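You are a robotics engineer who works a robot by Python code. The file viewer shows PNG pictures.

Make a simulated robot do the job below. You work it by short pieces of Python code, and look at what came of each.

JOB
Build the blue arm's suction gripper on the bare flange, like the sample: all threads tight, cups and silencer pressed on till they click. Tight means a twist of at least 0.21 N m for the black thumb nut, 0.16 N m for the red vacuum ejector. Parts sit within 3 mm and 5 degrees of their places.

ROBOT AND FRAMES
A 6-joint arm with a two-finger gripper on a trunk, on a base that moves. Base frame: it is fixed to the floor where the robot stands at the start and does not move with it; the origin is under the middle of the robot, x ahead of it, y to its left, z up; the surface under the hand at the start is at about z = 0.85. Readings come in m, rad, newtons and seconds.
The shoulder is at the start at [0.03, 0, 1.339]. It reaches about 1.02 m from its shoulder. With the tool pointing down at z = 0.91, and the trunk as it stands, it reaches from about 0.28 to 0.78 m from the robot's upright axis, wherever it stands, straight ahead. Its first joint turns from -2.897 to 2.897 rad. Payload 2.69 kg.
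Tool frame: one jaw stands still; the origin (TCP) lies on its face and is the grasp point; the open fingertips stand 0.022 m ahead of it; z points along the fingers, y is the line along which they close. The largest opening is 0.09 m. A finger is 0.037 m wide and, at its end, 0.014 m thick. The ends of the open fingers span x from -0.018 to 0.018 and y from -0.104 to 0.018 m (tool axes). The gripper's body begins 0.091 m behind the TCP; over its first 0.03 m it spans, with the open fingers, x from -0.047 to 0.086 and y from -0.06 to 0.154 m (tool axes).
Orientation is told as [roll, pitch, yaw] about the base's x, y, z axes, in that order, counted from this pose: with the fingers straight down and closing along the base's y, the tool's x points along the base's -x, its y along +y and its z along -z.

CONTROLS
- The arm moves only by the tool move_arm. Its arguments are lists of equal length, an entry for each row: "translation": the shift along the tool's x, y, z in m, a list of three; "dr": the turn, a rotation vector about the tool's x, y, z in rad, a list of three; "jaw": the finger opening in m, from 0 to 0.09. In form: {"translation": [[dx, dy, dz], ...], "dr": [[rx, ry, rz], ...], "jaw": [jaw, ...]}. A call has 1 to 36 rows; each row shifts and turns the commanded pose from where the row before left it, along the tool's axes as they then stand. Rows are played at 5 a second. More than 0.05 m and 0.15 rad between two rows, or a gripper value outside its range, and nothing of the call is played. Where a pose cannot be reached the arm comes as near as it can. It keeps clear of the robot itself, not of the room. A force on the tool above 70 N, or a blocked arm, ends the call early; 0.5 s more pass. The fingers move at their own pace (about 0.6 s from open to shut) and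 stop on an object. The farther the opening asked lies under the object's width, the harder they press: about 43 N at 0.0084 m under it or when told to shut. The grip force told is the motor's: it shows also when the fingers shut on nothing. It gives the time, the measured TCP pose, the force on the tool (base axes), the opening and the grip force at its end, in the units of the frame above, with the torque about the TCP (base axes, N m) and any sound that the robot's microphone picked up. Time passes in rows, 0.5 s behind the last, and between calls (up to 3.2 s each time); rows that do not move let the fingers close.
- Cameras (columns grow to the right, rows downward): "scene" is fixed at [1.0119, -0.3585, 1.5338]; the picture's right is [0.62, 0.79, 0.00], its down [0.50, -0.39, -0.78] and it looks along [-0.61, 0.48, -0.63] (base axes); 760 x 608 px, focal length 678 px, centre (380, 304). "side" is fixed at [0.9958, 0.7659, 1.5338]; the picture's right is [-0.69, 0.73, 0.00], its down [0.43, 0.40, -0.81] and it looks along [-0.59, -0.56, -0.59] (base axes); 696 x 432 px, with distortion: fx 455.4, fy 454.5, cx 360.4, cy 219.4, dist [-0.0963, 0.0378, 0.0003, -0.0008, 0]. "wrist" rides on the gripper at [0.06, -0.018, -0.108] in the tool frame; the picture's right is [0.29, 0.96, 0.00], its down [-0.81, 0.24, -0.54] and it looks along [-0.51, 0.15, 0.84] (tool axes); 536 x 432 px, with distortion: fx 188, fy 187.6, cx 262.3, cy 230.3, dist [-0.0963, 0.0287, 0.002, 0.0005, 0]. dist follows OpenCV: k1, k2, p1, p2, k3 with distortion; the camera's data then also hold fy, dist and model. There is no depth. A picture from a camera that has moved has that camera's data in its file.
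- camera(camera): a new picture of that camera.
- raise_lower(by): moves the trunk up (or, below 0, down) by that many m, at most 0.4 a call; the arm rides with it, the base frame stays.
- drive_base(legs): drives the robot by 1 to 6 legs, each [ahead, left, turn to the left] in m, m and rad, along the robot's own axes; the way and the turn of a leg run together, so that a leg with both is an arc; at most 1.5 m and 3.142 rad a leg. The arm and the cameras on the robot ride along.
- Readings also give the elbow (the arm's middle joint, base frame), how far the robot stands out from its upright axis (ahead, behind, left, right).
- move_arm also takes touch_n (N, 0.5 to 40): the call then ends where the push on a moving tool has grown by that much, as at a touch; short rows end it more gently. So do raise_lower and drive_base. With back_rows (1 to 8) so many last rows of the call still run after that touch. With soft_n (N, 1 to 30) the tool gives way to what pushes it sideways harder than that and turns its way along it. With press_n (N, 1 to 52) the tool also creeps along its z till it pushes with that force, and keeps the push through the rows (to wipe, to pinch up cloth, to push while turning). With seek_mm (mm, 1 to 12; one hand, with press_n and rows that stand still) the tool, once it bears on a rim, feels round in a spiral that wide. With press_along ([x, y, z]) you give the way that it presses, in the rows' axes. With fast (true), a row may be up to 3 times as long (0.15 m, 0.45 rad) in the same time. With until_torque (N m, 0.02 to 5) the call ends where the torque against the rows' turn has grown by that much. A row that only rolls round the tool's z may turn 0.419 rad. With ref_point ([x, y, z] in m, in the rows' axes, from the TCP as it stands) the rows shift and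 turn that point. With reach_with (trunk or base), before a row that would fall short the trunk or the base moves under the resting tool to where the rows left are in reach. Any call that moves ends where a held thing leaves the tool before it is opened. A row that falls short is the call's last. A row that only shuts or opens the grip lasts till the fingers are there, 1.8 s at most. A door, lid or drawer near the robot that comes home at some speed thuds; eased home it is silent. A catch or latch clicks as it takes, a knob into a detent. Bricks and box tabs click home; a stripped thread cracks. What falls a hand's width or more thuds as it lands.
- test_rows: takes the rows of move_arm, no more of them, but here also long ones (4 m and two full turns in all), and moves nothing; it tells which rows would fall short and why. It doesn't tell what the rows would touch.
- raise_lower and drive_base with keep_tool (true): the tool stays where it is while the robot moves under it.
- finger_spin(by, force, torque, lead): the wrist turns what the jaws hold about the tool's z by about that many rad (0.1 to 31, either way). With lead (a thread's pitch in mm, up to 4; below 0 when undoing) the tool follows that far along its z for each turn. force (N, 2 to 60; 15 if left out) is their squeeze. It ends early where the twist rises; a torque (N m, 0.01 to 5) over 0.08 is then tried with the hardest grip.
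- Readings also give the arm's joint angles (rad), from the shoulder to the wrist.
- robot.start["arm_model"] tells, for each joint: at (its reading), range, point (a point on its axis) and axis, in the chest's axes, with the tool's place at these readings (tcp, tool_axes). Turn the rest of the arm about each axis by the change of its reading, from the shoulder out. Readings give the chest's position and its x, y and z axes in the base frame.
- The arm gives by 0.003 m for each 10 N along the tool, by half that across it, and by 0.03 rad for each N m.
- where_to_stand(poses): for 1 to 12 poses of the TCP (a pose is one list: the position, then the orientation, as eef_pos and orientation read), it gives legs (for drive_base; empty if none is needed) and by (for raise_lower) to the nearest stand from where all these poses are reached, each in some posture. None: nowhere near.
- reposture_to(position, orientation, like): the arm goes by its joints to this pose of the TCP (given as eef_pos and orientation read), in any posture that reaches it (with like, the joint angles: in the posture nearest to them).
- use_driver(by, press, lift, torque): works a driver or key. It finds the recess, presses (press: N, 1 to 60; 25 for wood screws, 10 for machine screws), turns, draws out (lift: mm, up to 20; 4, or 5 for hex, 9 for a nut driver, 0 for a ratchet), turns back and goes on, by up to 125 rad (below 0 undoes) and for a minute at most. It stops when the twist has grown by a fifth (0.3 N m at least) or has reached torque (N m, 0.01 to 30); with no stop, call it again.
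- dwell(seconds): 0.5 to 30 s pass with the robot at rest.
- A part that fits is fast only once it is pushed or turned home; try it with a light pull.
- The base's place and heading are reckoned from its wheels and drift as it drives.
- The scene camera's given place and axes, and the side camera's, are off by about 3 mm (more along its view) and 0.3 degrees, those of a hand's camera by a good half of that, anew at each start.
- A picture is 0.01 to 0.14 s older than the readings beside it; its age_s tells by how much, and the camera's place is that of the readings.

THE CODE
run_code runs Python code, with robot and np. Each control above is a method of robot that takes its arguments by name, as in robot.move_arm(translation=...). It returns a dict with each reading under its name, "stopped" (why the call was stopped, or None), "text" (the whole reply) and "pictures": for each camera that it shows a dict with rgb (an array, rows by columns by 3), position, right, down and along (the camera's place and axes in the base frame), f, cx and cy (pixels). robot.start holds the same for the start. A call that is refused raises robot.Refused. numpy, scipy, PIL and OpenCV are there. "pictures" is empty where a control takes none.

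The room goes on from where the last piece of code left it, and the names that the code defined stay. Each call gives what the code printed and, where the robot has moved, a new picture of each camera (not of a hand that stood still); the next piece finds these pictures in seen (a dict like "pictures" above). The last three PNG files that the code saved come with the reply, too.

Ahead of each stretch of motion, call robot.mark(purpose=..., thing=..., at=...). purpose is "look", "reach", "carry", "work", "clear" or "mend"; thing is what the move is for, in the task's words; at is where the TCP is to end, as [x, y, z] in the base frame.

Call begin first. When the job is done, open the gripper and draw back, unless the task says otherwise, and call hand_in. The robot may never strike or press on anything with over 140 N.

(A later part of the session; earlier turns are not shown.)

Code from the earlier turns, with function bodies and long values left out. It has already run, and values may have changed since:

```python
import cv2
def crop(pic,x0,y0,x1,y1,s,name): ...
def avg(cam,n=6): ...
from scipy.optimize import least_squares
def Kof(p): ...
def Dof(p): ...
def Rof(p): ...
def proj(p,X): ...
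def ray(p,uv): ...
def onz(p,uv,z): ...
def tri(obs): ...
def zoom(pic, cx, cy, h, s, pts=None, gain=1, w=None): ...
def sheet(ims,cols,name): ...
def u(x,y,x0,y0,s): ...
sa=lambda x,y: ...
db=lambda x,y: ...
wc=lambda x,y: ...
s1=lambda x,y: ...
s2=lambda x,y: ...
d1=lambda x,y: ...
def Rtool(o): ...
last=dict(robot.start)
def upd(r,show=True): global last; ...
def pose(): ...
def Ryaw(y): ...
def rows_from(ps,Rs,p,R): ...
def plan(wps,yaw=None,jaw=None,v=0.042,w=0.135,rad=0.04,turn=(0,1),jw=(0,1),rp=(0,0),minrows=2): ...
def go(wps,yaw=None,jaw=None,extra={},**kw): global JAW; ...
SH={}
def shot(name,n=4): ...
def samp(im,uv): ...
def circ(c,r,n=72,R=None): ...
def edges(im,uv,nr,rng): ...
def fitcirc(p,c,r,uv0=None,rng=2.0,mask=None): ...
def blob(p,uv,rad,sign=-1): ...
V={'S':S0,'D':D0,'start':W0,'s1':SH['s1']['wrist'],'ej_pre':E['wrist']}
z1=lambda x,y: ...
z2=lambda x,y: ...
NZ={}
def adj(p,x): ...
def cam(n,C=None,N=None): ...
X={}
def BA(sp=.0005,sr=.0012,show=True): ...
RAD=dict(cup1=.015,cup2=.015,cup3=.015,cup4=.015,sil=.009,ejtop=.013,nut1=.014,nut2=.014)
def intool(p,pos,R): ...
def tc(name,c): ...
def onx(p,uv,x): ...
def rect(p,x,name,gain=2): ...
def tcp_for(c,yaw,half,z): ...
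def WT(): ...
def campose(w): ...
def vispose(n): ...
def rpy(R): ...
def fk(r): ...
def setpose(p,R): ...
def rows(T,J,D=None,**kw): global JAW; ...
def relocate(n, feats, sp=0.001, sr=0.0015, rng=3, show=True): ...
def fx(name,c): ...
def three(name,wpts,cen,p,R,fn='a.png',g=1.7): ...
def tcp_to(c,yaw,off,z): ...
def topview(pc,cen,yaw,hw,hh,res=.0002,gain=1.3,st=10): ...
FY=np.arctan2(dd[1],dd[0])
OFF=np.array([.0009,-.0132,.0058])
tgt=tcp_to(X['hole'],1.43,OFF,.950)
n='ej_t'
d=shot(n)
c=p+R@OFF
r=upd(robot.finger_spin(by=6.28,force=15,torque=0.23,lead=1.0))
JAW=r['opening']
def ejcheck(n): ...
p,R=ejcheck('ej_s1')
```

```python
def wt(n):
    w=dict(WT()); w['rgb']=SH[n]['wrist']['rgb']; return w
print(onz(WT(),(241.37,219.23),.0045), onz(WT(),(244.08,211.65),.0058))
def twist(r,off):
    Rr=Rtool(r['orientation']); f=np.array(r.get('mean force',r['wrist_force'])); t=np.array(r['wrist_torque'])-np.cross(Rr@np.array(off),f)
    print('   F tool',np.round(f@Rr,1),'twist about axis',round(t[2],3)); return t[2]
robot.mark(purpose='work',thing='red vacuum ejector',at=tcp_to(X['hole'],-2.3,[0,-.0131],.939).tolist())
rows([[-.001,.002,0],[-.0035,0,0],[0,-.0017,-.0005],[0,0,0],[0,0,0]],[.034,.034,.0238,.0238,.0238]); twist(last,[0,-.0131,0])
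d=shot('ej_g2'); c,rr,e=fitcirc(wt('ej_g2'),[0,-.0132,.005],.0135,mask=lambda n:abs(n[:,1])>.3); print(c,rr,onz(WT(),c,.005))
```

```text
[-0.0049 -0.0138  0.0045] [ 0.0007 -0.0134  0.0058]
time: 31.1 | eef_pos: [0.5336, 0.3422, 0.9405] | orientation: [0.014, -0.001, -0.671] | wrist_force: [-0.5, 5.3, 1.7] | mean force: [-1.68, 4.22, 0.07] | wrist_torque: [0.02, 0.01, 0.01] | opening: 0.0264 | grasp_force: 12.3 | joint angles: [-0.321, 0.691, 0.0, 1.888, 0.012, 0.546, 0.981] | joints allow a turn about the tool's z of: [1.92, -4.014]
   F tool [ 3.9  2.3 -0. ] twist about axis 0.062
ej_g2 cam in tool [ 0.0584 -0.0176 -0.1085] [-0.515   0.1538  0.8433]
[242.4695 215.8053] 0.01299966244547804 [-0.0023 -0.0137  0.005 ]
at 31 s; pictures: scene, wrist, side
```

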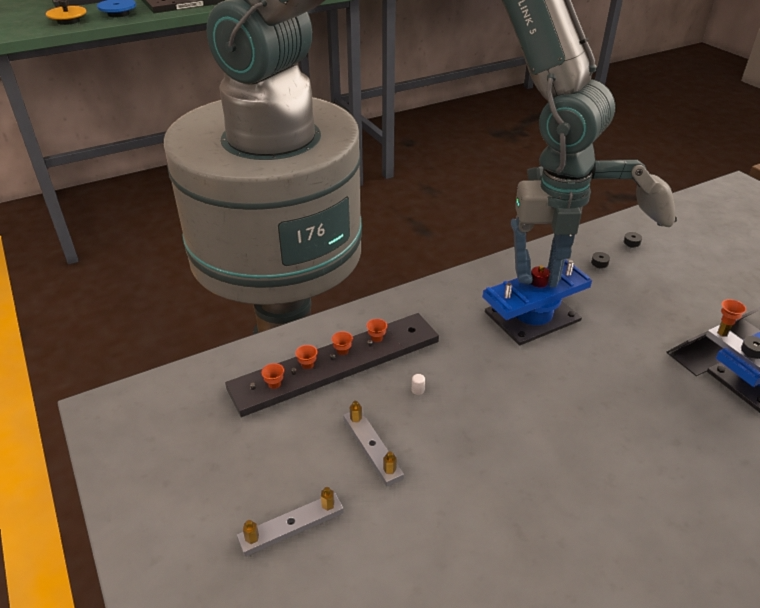

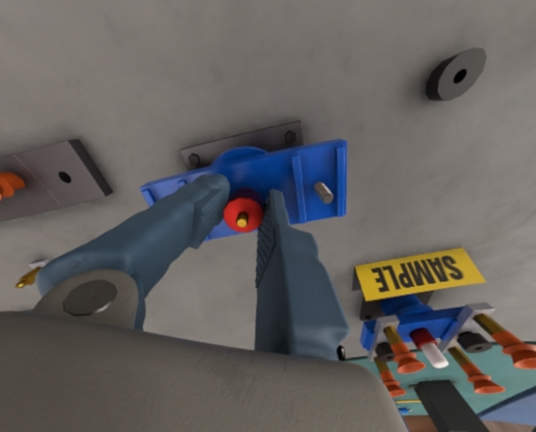

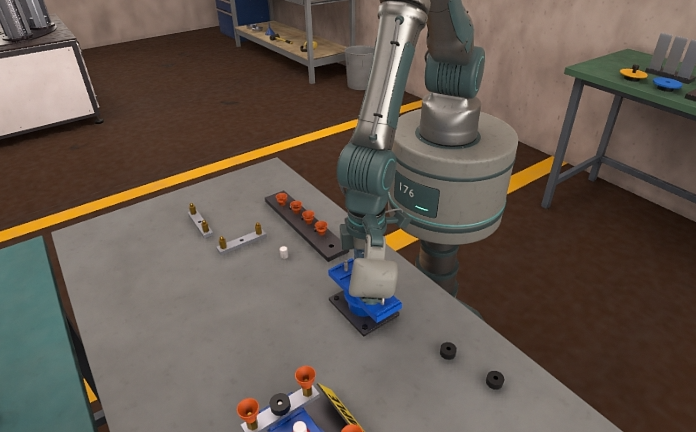

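```python
FL=dict(c=X['hole'].copy(),yaw=FY,L=.080,W=.030)
def handmask(op):
    m=np.zeros((432,536),np.uint8)
    cv2.fillPoly(m,[np.array([[267,187],[282,189],[292,225],[315,232],[321,260],[350,330],[346,365],[255,355],[255,222]]),np.array([[0,309],[140,330],[255,348],[375,368],[410,432],[0,432]])],1)
    h=np.array([-.047,-.080]); a=np.arcsin((-op-.0075+.047)/.092); ez=np.array([np.sin(a),np.cos(a)]); ey=np.array([np.cos(a),-np.sin(a)])
    P=[[x,*(h+ey*s+ez*t)] for x in(-.0185,.0185) for s,t in[(-.014,.005),(.008,.005),(.008,.096),(.003,.1),(-.005,.1),(-.012,.092)]]
    cv2.fillConvexPoly(m,cv2.convexHull(np.clip(proj(WT(),P),-500,1000).astype(np.int32)),1)
    return cv2.dilate(m,np.ones((7,7),np.uint8))
def hullmask(m,w,P):
    cv2.fillConvexPoly(m,cv2.convexHull(np.clip(proj(w,P),-500,1000).astype(np.int32)),1)
def rectpts(c,yaw,L,W,step=.002,mg=.003):
    ex=np.array([np.cos(yaw),np.sin(yaw),0]); ey=np.array([-np.sin(yaw),np.cos(yaw),0]); P=[];N=[]
    for s in(-1,1):
        for t in np.linspace(-1,1,int(round(2*round(L,2)/step))): P.append(c+ex*t*(L-mg)+ey*s*W);N.append(ex)
        for t in np.linspace(-1,1,int(round(2*round(W,2)/step))): P.append(c+ey*t*(W-mg)+ex*s*L);N.append(ey)
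    return np.array(P),np.array(N)
def edgeobs(w,P,Tn,m,rng,gmin=12):
    uv=proj(w,P); t=proj(w,P+Tn*1e-4)-uv; nr=np.c_[t[:,1],-t[:,0]]; nr/=np.linalg.norm(nr,axis=1)[:,None]
    H,Wd=w['rgb'].shape[:2]
    ok=(uv[:,0]>4)&(uv[:,0]<Wd-5)&(uv[:,1]>4)&(uv[:,1]<H-5); iu=np.clip(np.round(uv).astype(int),0,[Wd-1,H-1])
    if m is not None: ok&=m[iu[:,1],iu[:,0]]==0
    s,g=edges(w['rgb'],uv,nr,rng); ok&=g>gmin
    return ok,(uv+nr*s[:,None])[ok],nr[ok]
OCC=[]   # hulls of things that hide the flange
def flangepose(n,extra=(),draw=None):
    V[n]=SH[n]['wrist']; m=handmask(SH[n]['open']); x=np.zeros(6)
    for Pq in list(OCC)+list(extra): hullmask(m,cam(n,None,{}),Pq)
    P,Tn=rectpts(FL['c'],FL['yaw'],FL['L'],FL['W'])
    for rng in(3,1.5,1.):
        ok,q,nr=edgeobs(cam(n,None,{n:x}),P,Tn,m,rng)
        f=lambda x:np.r_[x/np.array([.001]*3+[.0013]*3),((proj(cam(n,None,{n:x}),P[ok])-q)*nr).sum(1)/.7]
        s=least_squares(f,x,loss='soft_l1',f_scale=.7,x_scale=1e-3); x=s.x
    NZ[n]=x; p,R=vispose(n); print(n,'pose',p,rpy(R),'corr',np.round(x*1e3,1),'n',ok.sum(),'med',round(np.median(abs(s.fun[6:]))*.7,2))
    if draw: zoom(V[n],250,180,125,4,q,1.2,w=125).save(draw)
    return p,R
n='ej_hov'; m=handmask(.0258); p,R=vispose(n); hullmask(m,cam(n),np.r_[circ(p+R@OFF,.016),circ(p+R@OFF-[0,0,.02],.016)])
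P,Tn=rectpts(**FL); ok,q,nr=edgeobs(cam(n),P,Tn,m,1.5)
s=least_squares(lambda x:((proj(cam(n),rectpts(FL['c']+[x[0],x[1],0],FY+x[2],.08+x[3],.03+x[4])[0][ok])-q)*nr).sum(1),np.zeros(5),loss='soft_l1',f_scale=.3,x_scale=1e-3); print(s.x,ok.sum())
FL.update(c=FL['c']+[s.x[0]/2,s.x[1]/2,0],yaw=FY+s.x[2],L=.08+s.x[3],W=.03+s.x[4])
OCC=[np.r_[circ(X['hole'],.016),circ(X['hole']+[0,0,.03],.016)]]
for n in('ej_hov2','ej_t','ej_s1','ej_g2'):
    p,R=flangepose(n,draw='a.png'); print('   hole in tool',(X['hole']-p)@R)
```

```text
[-0.0002 -0.0005  0.0004 -0.0002  0.0001] 128
ej_hov2 pose [0.5148 0.3328 0.9487] [-0.0042  0.0065  1.4305] corr [-0.5  1.   0.4 -1.7 -0.5  0.4] n 108 med 0.18
   hole in tool [ 0.0009 -0.0127  0.0392]
ej_t pose [0.5142 0.3328 0.9405] [0.0007 0.0073 1.4338] corr [ 0.5  1.2  0.4 -2.7 -0.7 -0.2] n 110 med 0.16
   hole in tool [ 0.0009 -0.0135  0.0309]
ej_s1 pose [0.5314 0.3435 0.9413] [ 0.007  -0.0074 -0.6792] corr [-1.2 -0.2 -0.9  0.   0.1 -0.1] n 97 med 0.1
   hole in tool [-0.0052 -0.0134  0.0317]
ej_g2 pose [0.5374 0.3427 0.9355] [ 0.0129 -0.0016 -0.6708] corr [ 1.7 -1.5  5.6 -0.2 -0.4  0.7] n 108 med 0.11
   hole in tool [-0.0001 -0.0167  0.0257]
at 31 s; pictures: a.png
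```

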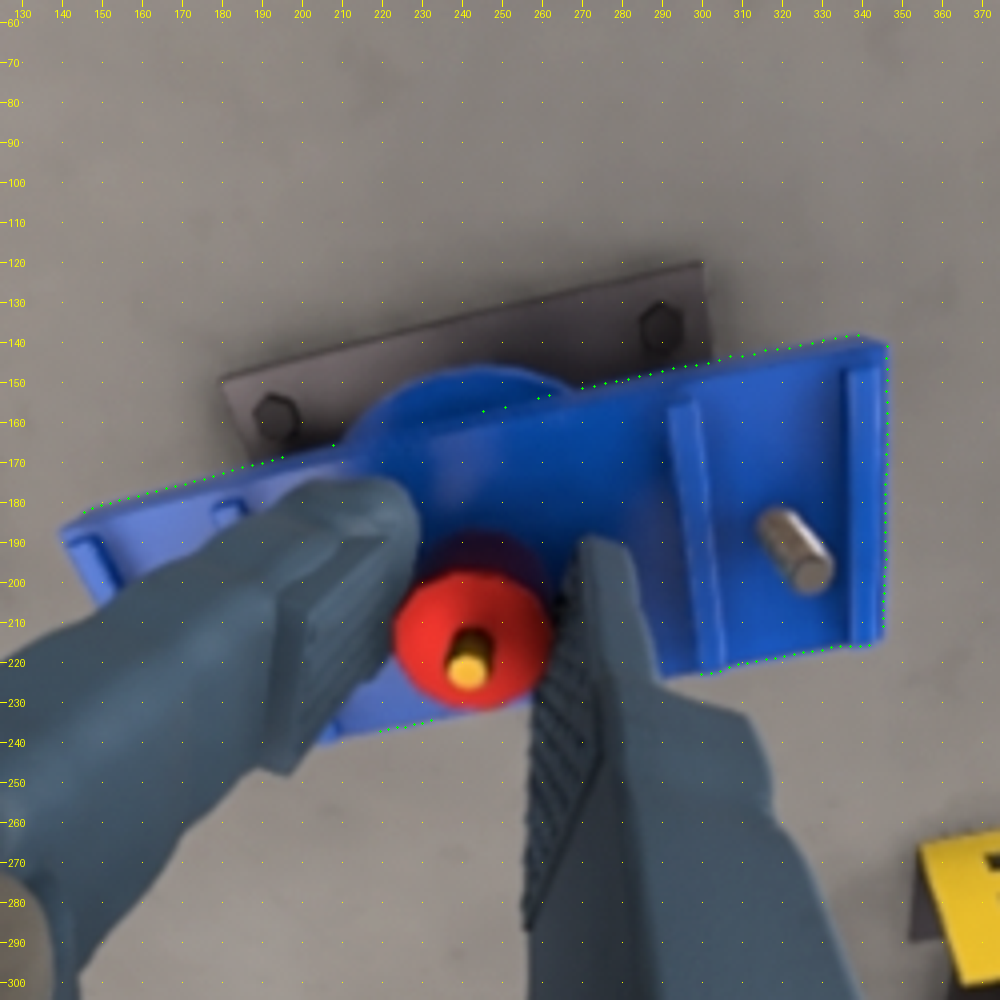

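```python
def silh(w,c,yaw,L,W,T):
    P,Tn=rectpts(c,yaw,L,W); out=(P-c)-Tn*((P-c)*Tn).sum(1)[:,None]
    vis=((w['position']-P)*out).sum(1)>0; P=P.copy(); P[vis,2]-=T; return P,Tn
for n in 'SD':
    w=cam(n); x=np.array([0,0,.014])
    for rng in(2.5,1.2):
        P,Tn=silh(w,FL['c']+[x[0],x[1],0],FL['yaw'],FL['L'],FL['W'],x[2]); ok,q,nr=edgeobs(w,P,Tn,None,rng,30)
        x=least_squares(lambda x:((proj(w,silh(w,FL['c']+[x[0],x[1],0],FL['yaw'],FL['L'],FL['W'],x[2])[0][ok])-q)*nr).sum(1),x,loss='soft_l1',f_scale=.2,x_scale=1e-3).x
    print(n,x)
FL['T']=.014
def flangepose(n,extra=(),draw=None,quiet=False):
    V[n]=SH[n]['wrist']; m=handmask(SH[n]['open']); x=np.zeros(6)
    for Pq in list(OCC)+list(extra): hullmask(m,cam(n,None,{}),Pq)
    P,Tn=silh(cam(n,None,{}),**FL)
    for rng in(3,1.5,1.):
        ok,q,nr=edgeobs(cam(n,None,{n:x}),P,Tn,m,rng,20)
        f=lambda x:np.r_[x/np.array([.001]*3+[.0013]*3),((proj(cam(n,None,{n:x}),P[ok])-q)*nr).sum(1)/.7]
        def rho(z):
            o=np.array([z,np.ones_like(z),0*z]); t=1+z[6:]/.25; o[:,6:]=[.25*np.log(t),1/t,-4/t**2]; return o
        s=least_squares(f,x,loss='soft_l1' if rng==3 else rho,x_scale=1e-3); x=s.x
    NZ[n]=x; p,R=vispose(n)
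    if not quiet: print(n,'pose',p,rpy(R),'corr',np.round(x*1e3,1),'n',ok.sum(),'med',round(np.median(abs(s.fun[6:]))*.7,2))
    if draw: zoom(V[n],250,180,125,4,q,1.2,w=125).save(draw)
    return p,R
for n in('ej_hov2','ej_t','ej_s1','ej_g2'):
    p,R=flangepose(n); print('   hole in tool',(X['hole']-p)@R)
```

```text
S [ 0.0001 -0.0015  0.0127]
D [0.0002 0.0005 0.0135]
ej_hov2 pose [0.5148 0.3327 0.9487] [-0.0039  0.0051  1.4302] corr [-0.4  0.8  0.4 -0.4 -0.3  0.2] n 106 med 0.17
   hole in tool [ 0.0009 -0.0127  0.0392]
ej_t pose [0.5142 0.3327 0.9407] [0.0011 0.0049 1.4337] corr [ 0.5  1.   0.2 -0.3 -0.4 -0.1] n 106 med 0.17
   hole in tool [ 0.0009 -0.0135  0.0311]
ej_s1 pose [0.5316 0.3436 0.9411] [ 0.0068 -0.0074 -0.679 ] corr [-1.  -0.2 -0.6 -0.   0.1  0.1] n 88 med 0.11
   hole in tool [-0.0051 -0.0136  0.0314]
ej_g2 pose [0.5338 0.3413 0.9406] [ 0.0128 -0.0016 -0.6716] corr [-0.8 -1.1 -0.2 -0.2  0.1  0.1] n 99 med 0.1
   hole in tool [-0.002  -0.0134  0.0309]
at 31 s; pictures: none, as the robot has not moved
```

```python
FL['T']=.013
def prof(total,mx=.415):
    n=int(np.ceil(abs(total)/mx+1.0)); w=np.ones(n); w[0]=w[-1]=.5
    return w/w.sum()*total
def windback(half,to=-2.75,gap=.0035):
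    a=prof(to-last['joint angles'][6])
    return rows([[0,gap,0]]+[[0,0,0]]*len(a),2*half+2*gap+.001,[[0,0,0]]+[[0,0,x] for x in a],ref_point=[0,-half-gap,0])
def ejtop(n,p,R):
    w=cam(n); c,rr,e=fitcirc(w,X['hole']+[0,0,EH],.0135,rng=3,mask=lambda n:abs(n[:,1])>.3)
    zs=np.arange(.012,.035,.0001); uv=proj(w,X['hole']+np.outer(zs,[0,0,1])); k=np.linalg.norm(uv-c,axis=1).argmin(); print('top height',round(zs[k],4),np.round(uv[k]-c,1),c,round(rr,4),'axis in tool',(X['hole']+[0,0,.015]-p)@R)
    three(n,circ(X['hole']+[0,0,zs[k]],.0135,12),X['hole']+[0,0,.015],p,R); return zs[k]
EH=.025
robot.mark(purpose='work',thing='red vacuum ejector',at=tcp_to(X['hole'],3.05,[0,-.0167],.940).tolist())
windback(.0132)
n='ej_b1'; shot(n); p,R=flangepose(n); ejtop(n,p,R)
```

```text
Traceback (most recent call last):
  File "code22", line 15, in <module>
    windback(.0132)
    ~~~~~~~~^^^^^^^
  File "code22", line 8, in windback
    return rows([[0,gap,0]]+[[0,0,0]]*len(a),2*half+2*gap+.001,[[0,0,0]]+[[0,0,x] for x in a],ref_point=[0,-half-gap,0])
  File "code13", line 9, in rows
    r=robot.move_arm(translation=[[float(x) for x in t] for t in T],dr=[[float(x) for x in t] for t in D],jaw=[float(j) for j in J],**kw); JAW=J[-1]
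Refused: row 2 steps farther than a row can; nothing moved
at 31 s; pictures: scene, wrist, side
```

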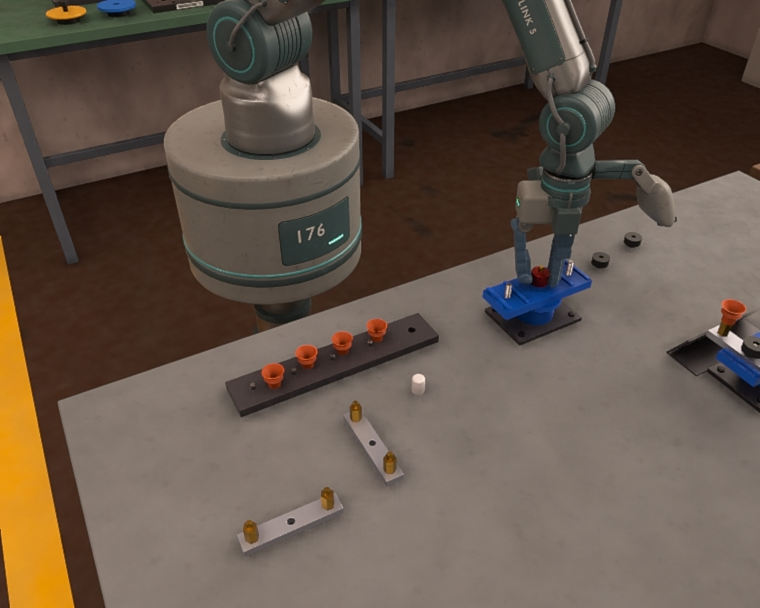

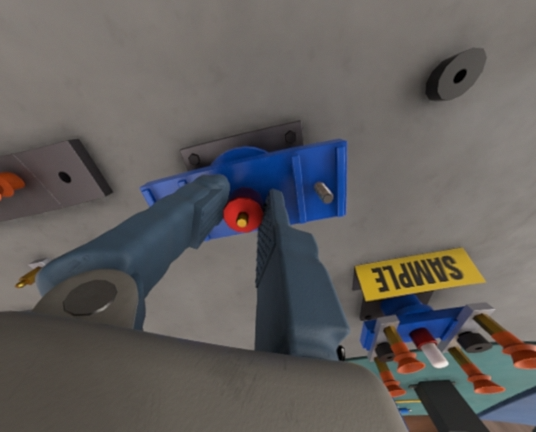

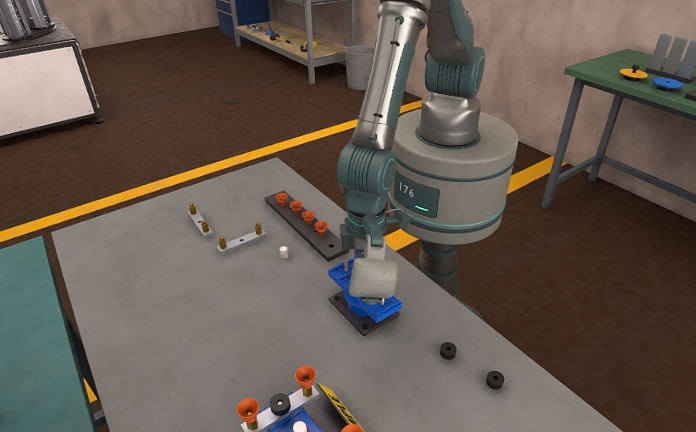

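```python
def windback(half,to=-2.75,gap=.0035,dx=0,dz=0):
    a=prof(to-last['joint angles'][6],.40)
    return rows([[dx,gap,dz]]+[[0,0,0]]*(len(a)+1),2*half+2*gap+.001,[[0,0,0]]*2+[[0,0,x] for x in a],ref_point=[0,-half-gap,0],fast=True)
windback(.0132)
n='ej_b1'; shot(n); p,R=flangepose(n); ejtop(n,p,R)
```

```text
time: 34.2 | eef_pos: [0.526, 0.3123, 0.9407] | orientation: [-0.007, 0.007, 3.066] | wrist_force: [0.4, 0.2, 0.4] | wrist_torque: [0.01, 0.0, 0.02] | opening: 0.0346 | grasp_force: 0.1 | joint angles: [-0.278, 0.667, 0.0, 1.937, 0.007, 0.524, -2.794] | joints allow a turn about the tool's z of: [5.76, -0.175]
ej_b1 cam in tool [ 0.0593 -0.0184 -0.1092] [-0.514   0.156   0.8435]
ej_b1 pose [0.5259 0.3125 0.9416] [-0.0054  0.0076  3.0654] corr [-0.1 -0.4  0.1 -0.2 -0.1  0.2] n 107 med 0.11
top height 0.0255 [-0.1 -0. ] [238.269  210.2626] 0.0135 axis in tool [ 0.0001 -0.0174  0.0171]
at 34 s; pictures: scene, wrist, side, a.png
```

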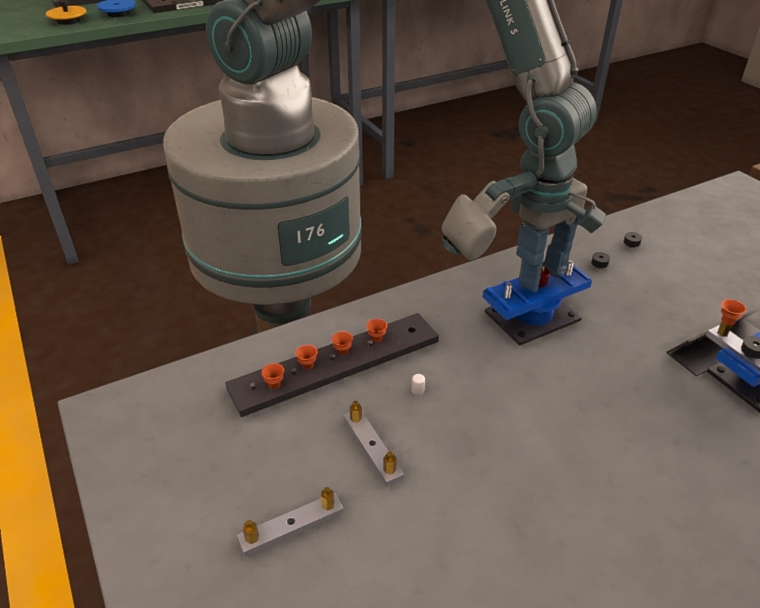

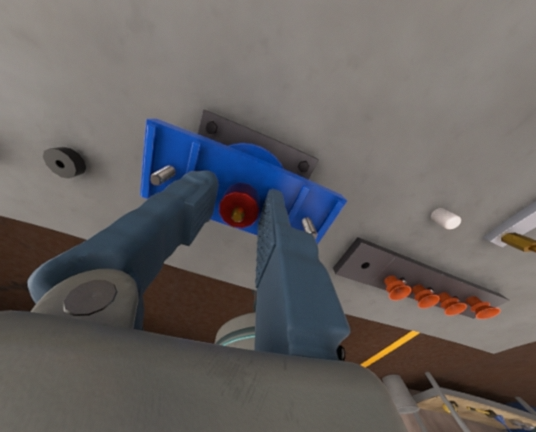

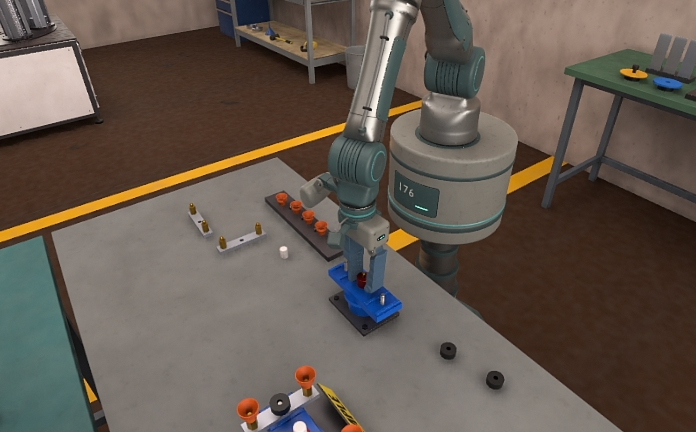

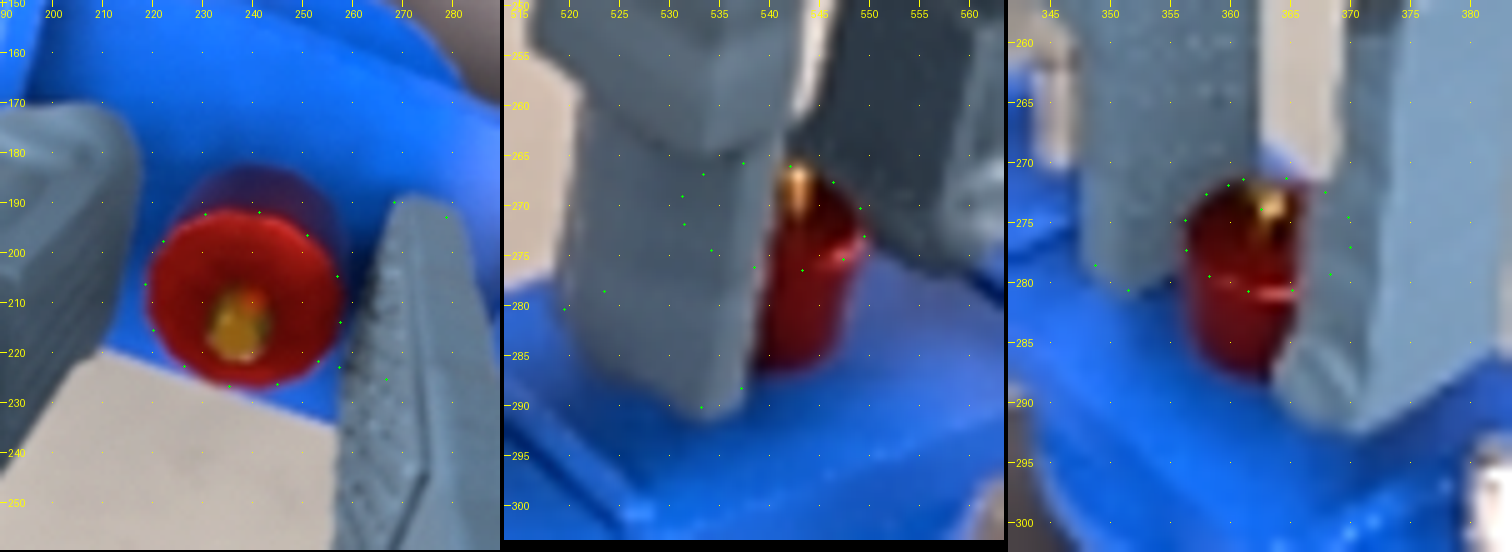

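```python
robot.mark(purpose='work',thing='red vacuum ejector',at=tcp_to(X['hole'],-2.3,[0,-.0133],.939).tolist())
rows([[0,-.004,0],[0,0,0]],[JAW,.0235]); twist(last,[0,-.0133,0])
rows([[0,0,0]]*36,.0235,[[0,0,.149]]*36,ref_point=[0,-.0133,0],press_n=3,until_torque=.2); twist(last,[0,-.0133,0])
n='ej_s2'; shot(n); p,R=flangepose(n); EH=ejtop(n,p,R)
```

```text
time: 35.1 | eef_pos: [0.5255, 0.3156, 0.9407] | orientation: [0.002, 0.013, 3.061] | wrist_force: [-0.5, -0.8, 0.2] | wrist_torque: [-0.1, 0.03, -0.02] | opening: 0.0263 | grasp_force: 12.6 | joint angles: [-0.29, 0.668, 0.0, 1.939, -0.016, 0.52, -2.759] | joints allow a turn about the tool's z of: [5.76, -0.175]
   F tool [-0.4  0.8 -0.2] twist about axis -0.026
time: 42.7 | eef_pos: [0.5358, 0.3208, 0.9386] | orientation: [0.009, 0.011, -2.308] | wrist_force: [0.5, -1.3, 1.1] | wrist_torque: [0.02, -0.07, 0.01] | opening: 0.0263 | grasp_force: 13.0 | joint angles: [-0.286, 0.689, 0.0, 1.899, 0.0, 0.536, 2.594] | joints allow a turn about the tool's z of: [0.349, -5.585]
   F tool [-0.6  1.3 -1.1] twist about axis 0.002
ej_s2 cam in tool [ 0.0597 -0.0167 -0.1079] [-0.5124  0.1521  0.8452]
ej_s2 pose [0.5363 0.3208 0.9387] [ 0.0059  0.0136 -2.3084] corr [-0.8 -0.2 -0.5 -0.4 -0.2  0.7] n 85 med 0.25
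top height 0.0245 [1.3 0.2] [243.4883 212.6043] 0.0135 axis in tool [ 0.0005 -0.0128  0.014 ]
at 43 s; pictures: scene, wrist, side, a.png
```

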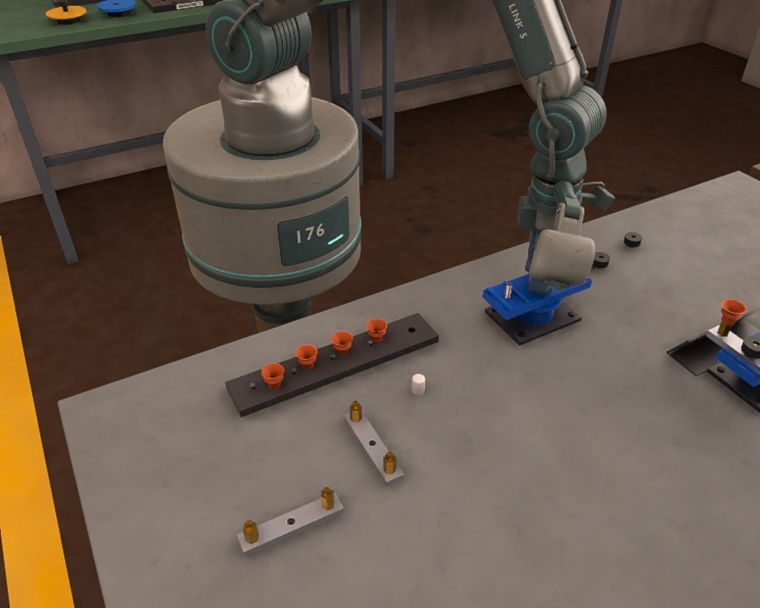

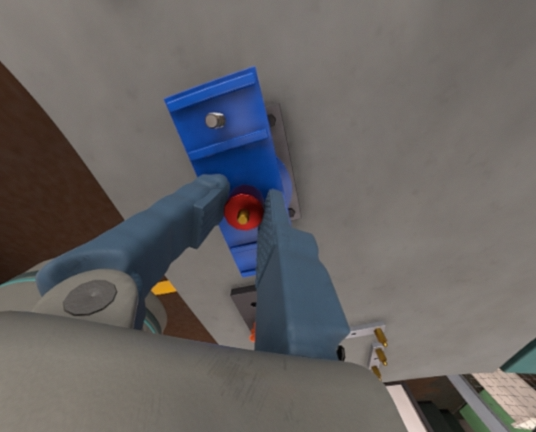

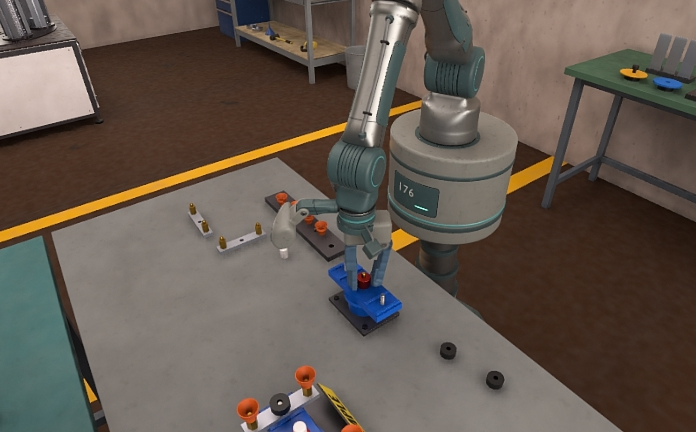

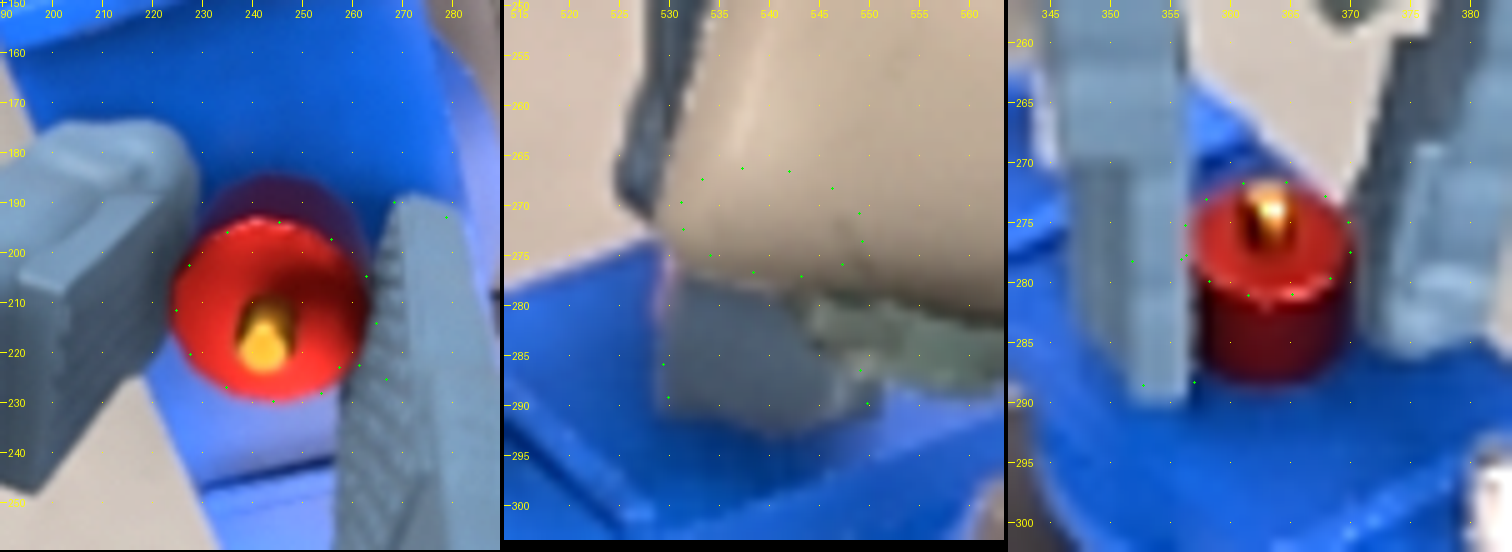

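```python
def windback(half,to=-2.72,gap=.0035,dx=0,dz=0,lev=(0,0)):
    a=prof(to-last['joint angles'][6],.42); Rr=Rtool(last['orientation']); l=np.array([lev[0],lev[1],0])@Rr
    return rows([[0,gap,0],[dx,0,dz]]+[[0,0,0]]*len(a),2*half+2*gap+.001,[[0,0,0],l]+[[0,0,x] for x in a],ref_point=[0,-half-gap,.015],fast=True)
def stroke(ax,half,jaw,lead,dz=0,to=2.65,ut=.15,mx=.34):
    a=prof(to-last['joint angles'][6],mx)
    T=[[ax[0],ax[1]+half,dz],[0,0,0],[0,0,0]]+[[0,0,lead*x/(2*np.pi)] for x in a]
    r=rows(T,[JAW,JAW]+[jaw]*(len(a)+1),[[0,0,0]]*3+[[0,0,x] for x in a],ref_point=[0,-half,0],fast=True,until_torque=ut); twist(r,[0,-half,0]); return r
def redrow(n):
    im=SH[n]['side']['rgb'][265:297,360:367].astype(float).mean(1); f=im[:,0]-im[:,2]; k=np.where(f>-15)[0].max(); return 265+k+(f[k]+15)/(f[k]-f[k+1])
print(redrow('ej_s2'))
robot.mark(purpose='work',thing='red vacuum ejector',at=tcp_to(X['hole'],-2.3,[0,-.0133],.937).tolist())
for i in (3,4):
    windback(.0133,dz=float(np.clip(p[2]-(X['hole'][2]+EH+.006),-.002,.001)),lev=(-.003,-.009) if i==3 else (0,0))
    n=f'ej_b{i}'; shot(n,3); p,R=flangepose(n); EH=ejtop(n,p,R); ax=(X['hole']+[0,0,.015]-p)@R
    r=stroke(ax,.0133,.0245,.001)
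    n=f'ej_s{i}'; shot(n,3); p,R=flangepose(n); EH=ejtop(n,p,R); print(redrow(n))
    if r['stopped']: break
```

```text
288.3659420289855
time: 46.3 | eef_pos: [0.5238, 0.3135, 0.9396] | orientation: [-0.007, 0.018, 3.011] | wrist_force: [0.5, 0.1, 0.5] | wrist_torque: [0.03, 0.02, 0.0] | opening: 0.0343 | grasp_force: 0.1 | joint angles: [-0.279, 0.667, 0.0, 1.951, -0.002, 0.503, -2.733] | joints allow a turn about the tool's z of: [5.76, -0.175]
ej_b3 cam in tool [ 0.0607 -0.0174 -0.1073] [-0.514   0.1548  0.8437]
ej_b3 pose [0.5248 0.3121 0.9396] [-0.0075  0.018   3.0109] corr [ 0.6  0.2 -0.6  0.1  0.3 -1.2] n 102 med 0.15
top height 0.0242 [-0.6 -0.2] [237.966 210.693] 0.0134 axis in tool [-0.     -0.0179  0.0151]
time: 51.7 | eef_pos: [0.5353, 0.3203, 0.9377] | orientation: [0.015, 0.02, -2.383] | wrist_force: [2.7, -6.1, 0.8] | wrist_torque: [-0.08, -0.04, 0.03] | opening: 0.0262 | grasp_force: 8.9 | joint angles: [-0.291, 0.686, 0.0, 1.909, -0.012, 0.518, 2.681] | joints allow a turn about the tool's z of: [0.349, -5.585]
   F tool [-2.2  6.3 -0.8] twist about axis 0.0
ej_s3 cam in tool [ 0.0609 -0.0167 -0.1093] [-0.5142  0.1546  0.8436]
ej_s3 pose [0.5365 0.3206 0.9384] [ 0.0136  0.0203 -2.3804] corr [-1.  -0.5  0.3 -0.6 -0.7  1.7] n 108 med 0.26
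top height 0.0233 [0.8 0.1] [243.3012 213.1914] 0.0135 axis in tool [-0.0005 -0.0132  0.0137]
288.7731092436975
time: 55.3 | eef_pos: [0.5242, 0.3147, 0.9374] | orientation: [0.0, 0.021, 3.029] | wrist_force: [-0.3, 0.1, 0.9] | wrist_torque: [0.0, 0.01, -0.04] | opening: 0.0342 | grasp_force: 0.1 | joint angles: [-0.284, 0.67, 0.0, 1.946, -0.012, 0.501, -2.735] | joints allow a turn about the tool's z of: [5.76, -0.175]
ej_b4 cam in tool [ 0.0618 -0.0167 -0.109 ] [-0.513   0.1523  0.8448]
ej_b4 pose [0.5253 0.3139 0.9384] [-0.004  0.022  3.029] corr [-0.7  0.7  0.3  0.3  0.7 -1.3] n 101 med 0.19
top height 0.0231 [-0.3 -0.1] [240.2738 211.2911] 0.0133 axis in tool [-0.     -0.0161  0.0139]
time: 59.9 | eef_pos: [0.5359, 0.3204, 0.9371] | orientation: [0.019, 0.017, -2.368] | wrist_force: [0.0, -2.2, 0.1] | wrist_torque: [-0.05, -0.04, 0.0] | opening: 0.0262 | grasp_force: 8.4 | joint angles: [-0.291, 0.688, 0.0, 1.909, -0.017, 0.518, 2.672] | joints allow a turn about the tool's z of: [0.349, -5.585]
   F tool [-1.5  1.6 -0.1] twist about axis -0.02
ej_s4 cam in tool [ 0.0606 -0.018  -0.1089] [-0.5137  0.1531  0.8442]
ej_s4 pose [0.5367 0.3224 0.9379] [ 0.0162  0.0182 -2.3661] corr [-0.6 -1.1 -0.6 -0.8 -0.7  1.5] n 104 med 0.26
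top height 0.0186 [2.  0.2] [243.5522 212.2739] 0.0136 axis in tool [-0.0017 -0.0121  0.0131]
289.0842490842491
at 60 s; pictures: scene, wrist, side, a.png
```

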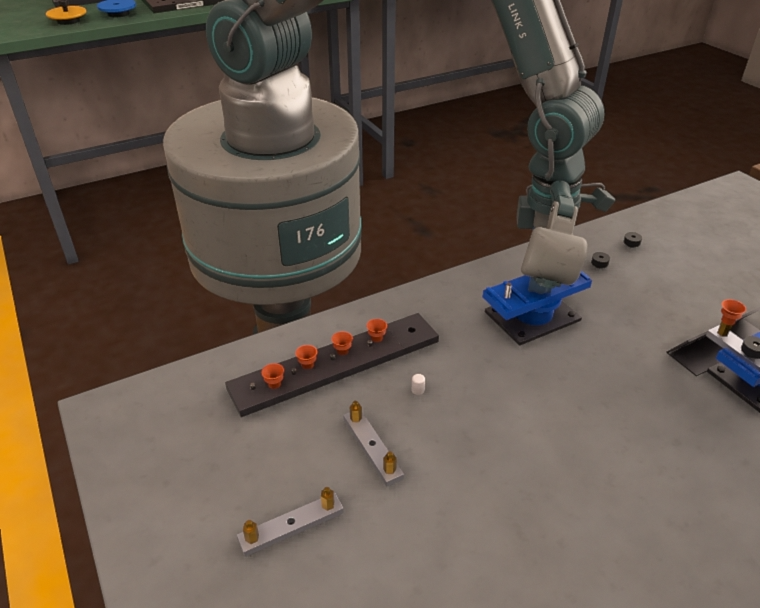

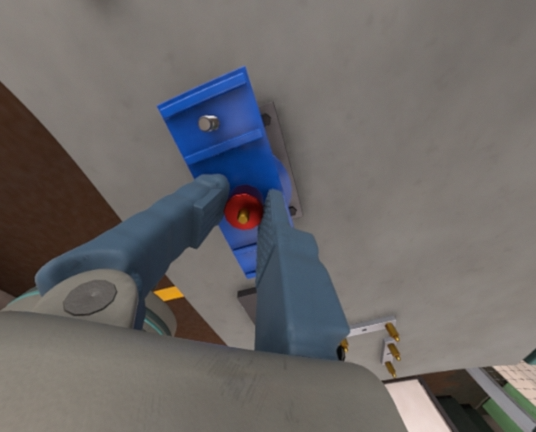

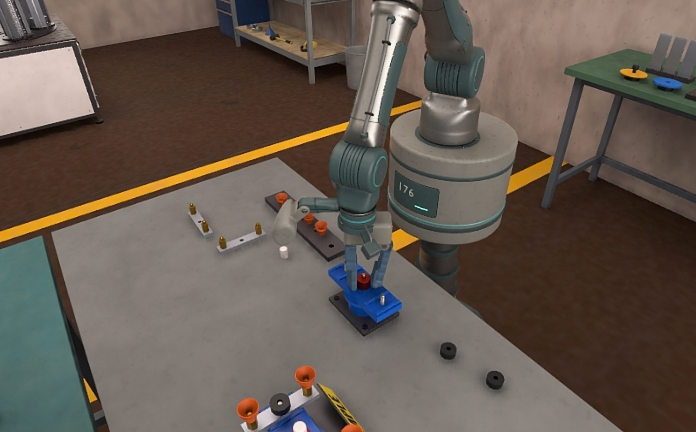

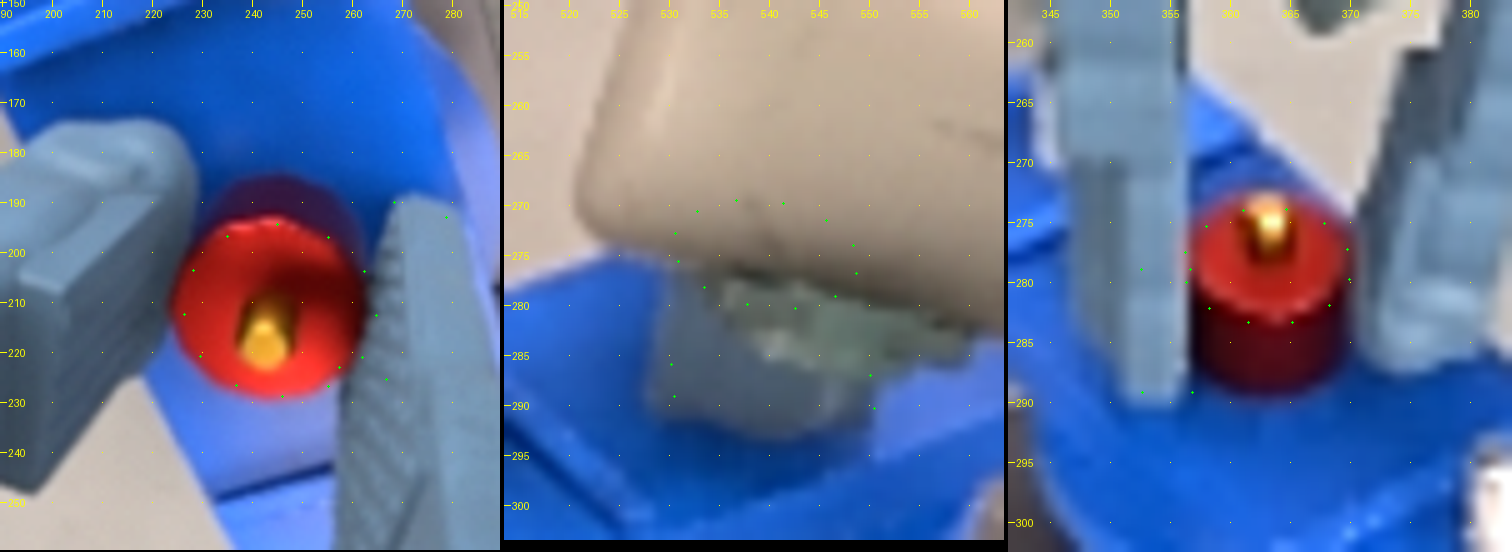

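```python
def tilt(R):
    z=-R[:,2]; return np.array([-z[1],z[0]])   # world rotation vector (x,y) of the lean
print(tilt(R))
EH=.0222
robot.mark(purpose='work',thing='red vacuum ejector',at=tcp_to(X['hole'],-2.3,[0,-.0133],.935).tolist())
for i in (5,6):
    windback(.0133,lev=(0,.021) if i==5 else (0,0))
    n=f'ej_b{i}'; shot(n,3); p,R=flangepose(n); EH=ejtop(n,p,R); ax=(X['hole']+[0,0,.015]-p)@R; print('tilt',tilt(R))
    r=stroke(ax,.0133,.0245,.001,dz=float(np.clip(p[2]-(X['hole'][2]+EH+.0062),-.002,.001)))
    n=f'ej_s{i}'; shot(n,3); print(redrow(n)); EH-=.0009
    if r['stopped']: break
```

```text
[ 0.0012 -0.0243]
time: 63.5 | eef_pos: [0.5257, 0.3148, 0.9349] | orientation: [-0.003, -0.003, 3.033] | wrist_force: [0.5, -0.1, 0.0] | wrist_torque: [-0.02, 0.0, 0.01] | opening: 0.0343 | grasp_force: 0.0 | joint angles: [-0.279, 0.684, 0.0, 1.923, 0.007, 0.534, -2.761] | joints allow a turn about the tool's z of: [5.76, -0.175]
ej_b5 cam in tool [ 0.061  -0.0177 -0.108 ] [-0.5136  0.1554  0.8438]
ej_b5 pose [0.5263 0.3139 0.9363] [-0.0026 -0.0027  3.0328] corr [ 0.   1.2 -0.9  0.3  0.2 -0.5] n 105 med 0.11
top height 0.0214 [-0.4 -0.1] [240.1635 212.6936] 0.0133 axis in tool [-0.0006 -0.016   0.0118]
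tilt [0.0028 0.0024]
time: 68.4 | eef_pos: [0.5366, 0.3208, 0.9364] | orientation: [0.001, 0.001, -2.389] | wrist_force: [2.1, -1.3, -0.3] | wrist_torque: [0.04, -0.06, 0.01] | opening: 0.0265 | grasp_force: 8.6 | joint angles: [-0.288, 0.698, 0.0, 1.89, -0.003, 0.548, 2.679] | joints allow a turn about the tool's z of: [0.349, -5.585]
   F tool [0.6 2.4 0.3] twist about axis 0.019
ej_s5 cam in tool [ 0.0603 -0.0186 -0.1089] [-0.5134  0.1537  0.8443]
289.4961832061069
time: 72.0 | eef_pos: [0.5236, 0.3131, 0.9363] | orientation: [0.004, 0.002, 3.022] | wrist_force: [-0.1, 0.4, -0.4] | wrist_torque: [0.02, -0.01, 0.0] | opening: 0.0344 | grasp_force: 0.1 | joint angles: [-0.281, 0.677, 0.0, 1.936, -0.007, 0.527, -2.737] | joints allow a turn about the tool's z of: [5.76, -0.175]
ej_b6 cam in tool [ 0.0599 -0.0189 -0.108 ] [-0.5159  0.1553  0.8425]
ej_b6 pose [0.5242 0.3127 0.9369] [ 0.0044 -0.0001  3.0217] corr [ 1.1 -0.1 -0.7  0.1  0.2 -1.1] n 106 med 0.11
top height 0.0203 [-0.1 -0. ] [238.5762 208.8817] 0.0135 axis in tool [ 0.0011 -0.0175  0.0123]
tilt [-0.0043  0.0006]
time: 75.0 | eef_pos: [0.5181, 0.3401, 0.9344] | orientation: [0.006, -0.001, 0.792] | wrist_force: [2.5, -2.1, 1.1] | wrist_torque: [0.05, 0.03, 0.0] | opening: 0.0267 | grasp_force: 10.1 | joint angles: [-0.332, 0.686, 0.0, 1.925, 0.01, 0.527, -0.469] | joints allow a turn about the tool's z of: [3.491, -2.443] | stopped in row 12: the torque grew by the amount asked; the commanded pose is now the measured one
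   F tool [-0.3 -3.2 -1.1] twist about axis -0.003
ej_s6 cam in tool [ 0.0593 -0.0183 -0.1072] [-0.5155  0.1537  0.843 ]
289.5933609958506
at 75 s; pictures: scene, wrist, side, a.png
```

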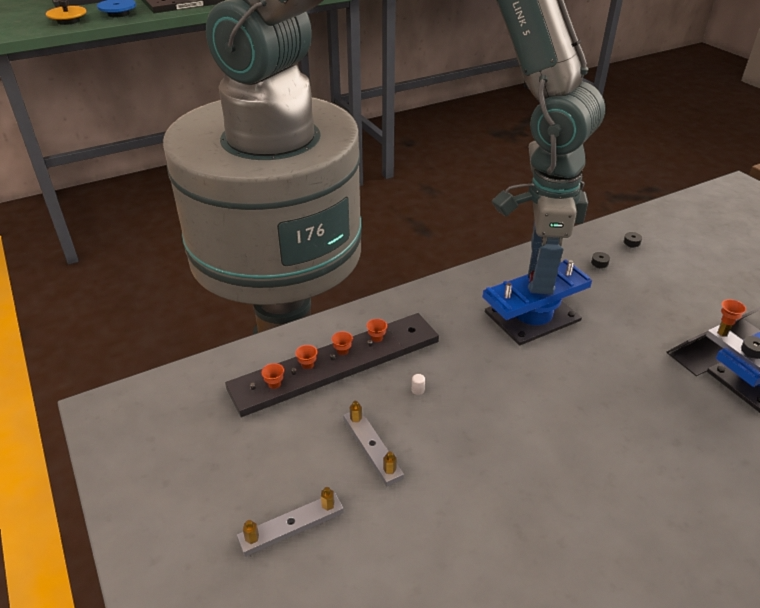

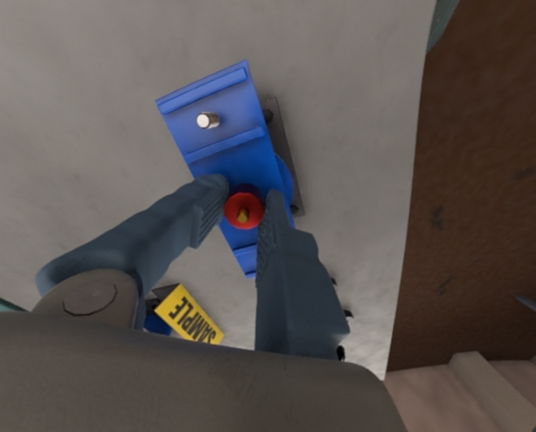

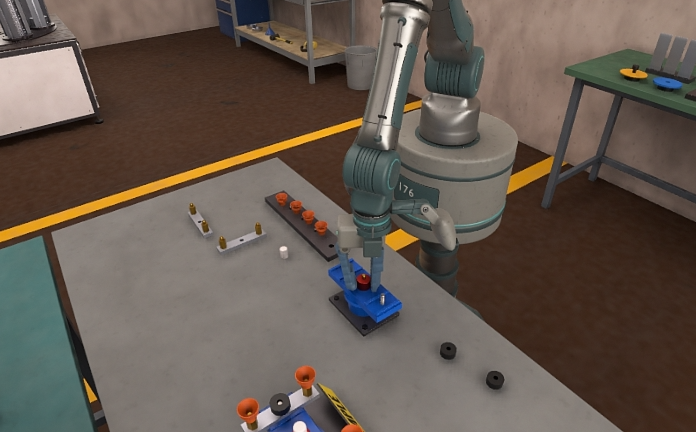

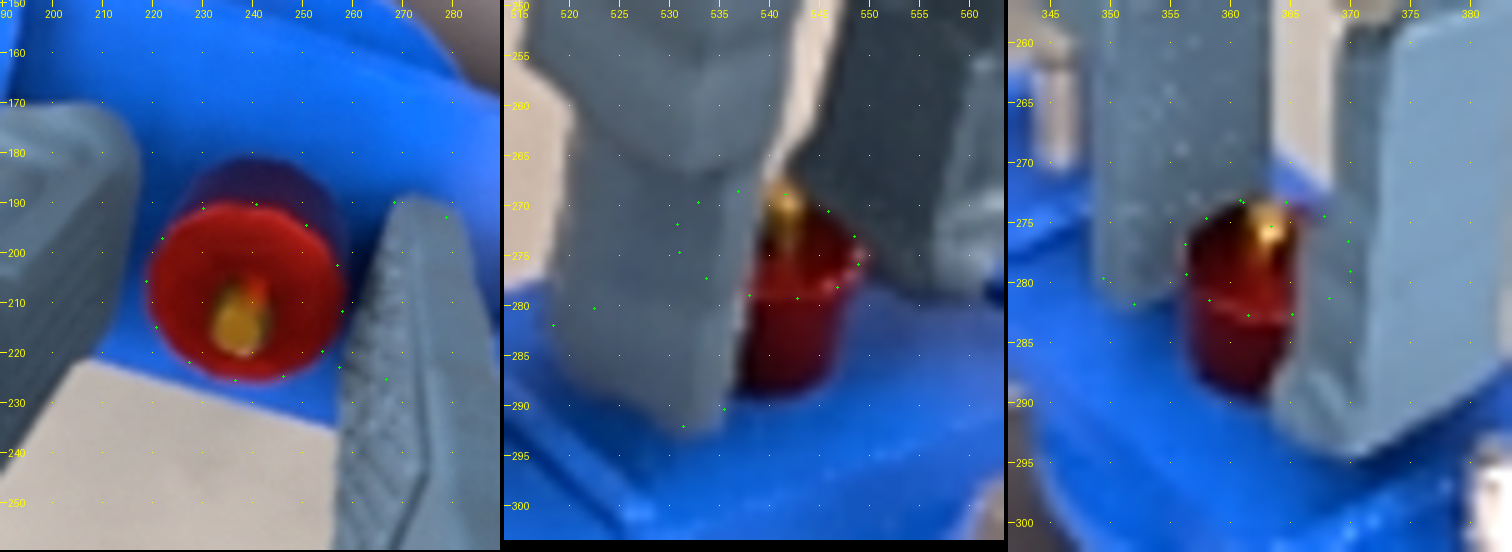

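```python
robot.mark(purpose='work',thing='red vacuum ejector',at=last['eef_pos'])
AX=[0.0005,-.0131,0]
r=rows([[0,0,0]]*4,.016,[[0,0,0],[0,0,.02],[0,0,.02],[0,0,0]],ref_point=AX,until_torque=.26); t=twist(r,AX)
for i in range(6):
    if t>.215 or r['stopped']: break
    s=.03 if t<.1 else .015
    r=rows([[0,0,0]]*2,.016,[[0,0,s]]*2,ref_point=AX,until_torque=max(.28-t,.1)); t=twist(r,AX)
```

```text
time: 76.5 | eef_pos: [0.5183, 0.3404, 0.9343] | orientation: [0.005, -0.001, 0.757] | wrist_force: [3.9, -0.9, 0.1] | wrist_torque: [0.15, 0.2, 0.16] | opening: 0.0255 | grasp_force: 39.8 | joint angles: [-0.332, 0.686, 0.0, 1.925, 0.01, 0.527, -0.438] | joints allow a turn about the tool's z of: [3.316, -2.443]
   F tool [-2.2 -3.3 -0.1] twist about axis 0.129
time: 77.1 | eef_pos: [0.5186, 0.3405, 0.9343] | orientation: [0.008, -0.003, 0.731] | wrist_force: [3.0, -0.9, 0.3] | wrist_torque: [0.01, 0.03, 0.2] | opening: 0.0255 | grasp_force: 38.5 | joint angles: [-0.33, 0.688, 0.0, 1.923, 0.014, 0.529, -0.417] | joints allow a turn about the tool's z of: [3.316, -2.618]
   F tool [-1.6 -2.7 -0.3] twist about axis 0.177
time: 77.7 | eef_pos: [0.519, 0.3411, 0.9341] | orientation: [0.007, 0.0, 0.701] | wrist_force: [3.8, -0.1, 0.2] | wrist_torque: [0.04, 0.01, 0.16] | opening: 0.0255 | grasp_force: 38.6 | joint angles: [-0.33, 0.688, 0.0, 1.922, 0.014, 0.529, -0.386] | joints allow a turn about the tool's z of: [3.316, -2.618]
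   F tool [-2.8 -2.5 -0.2] twist about axis 0.122
time: 78.3 | eef_pos: [0.5194, 0.3413, 0.9341] | orientation: [0.009, 0.0, 0.672] | wrist_force: [3.4, -1.1, 0.4] | wrist_torque: [0.01, -0.03, 0.19] | opening: 0.0255 | grasp_force: 39.0 | joint angles: [-0.33, 0.688, 0.0, 1.92, 0.016, 0.531, -0.356] | joints allow a turn about the tool's z of: [3.316, -2.618]
   F tool [-2.  -3.  -0.4] twist about axis 0.163
time: 79.0 | eef_pos: [0.5209, 0.3412, 0.9345] | orientation: [0.005, -0.003, 0.638] | wrist_force: [1.6, 1.1, 0.9] | wrist_torque: [-0.01, -0.04, 0.22] | opening: 0.0258 | grasp_force: 39.7 | joint angles: [-0.332, 0.688, 0.0, 1.92, 0.009, 0.529, -0.316] | joints allow a turn about the tool's z of: [3.316, -2.618]
   F tool [-1.9 -0.1 -0.9] twist about axis 0.195
time: 79.6 | eef_pos: [0.5213, 0.3414, 0.9345] | orientation: [0.003, 0.001, 0.611] | wrist_force: [2.9, -0.3, 2.1] | wrist_torque: [0.0, 0.08, 0.28] | opening: 0.0258 | grasp_force: 39.5 | joint angles: [-0.332, 0.689, 0.0, 1.918, 0.007, 0.531, -0.286] | joints allow a turn about the tool's z of: [3.316, -2.618]
   F tool [-2.2 -1.9 -2.1] twist about axis 0.25
at 80 s; pictures: scene, wrist, side
```

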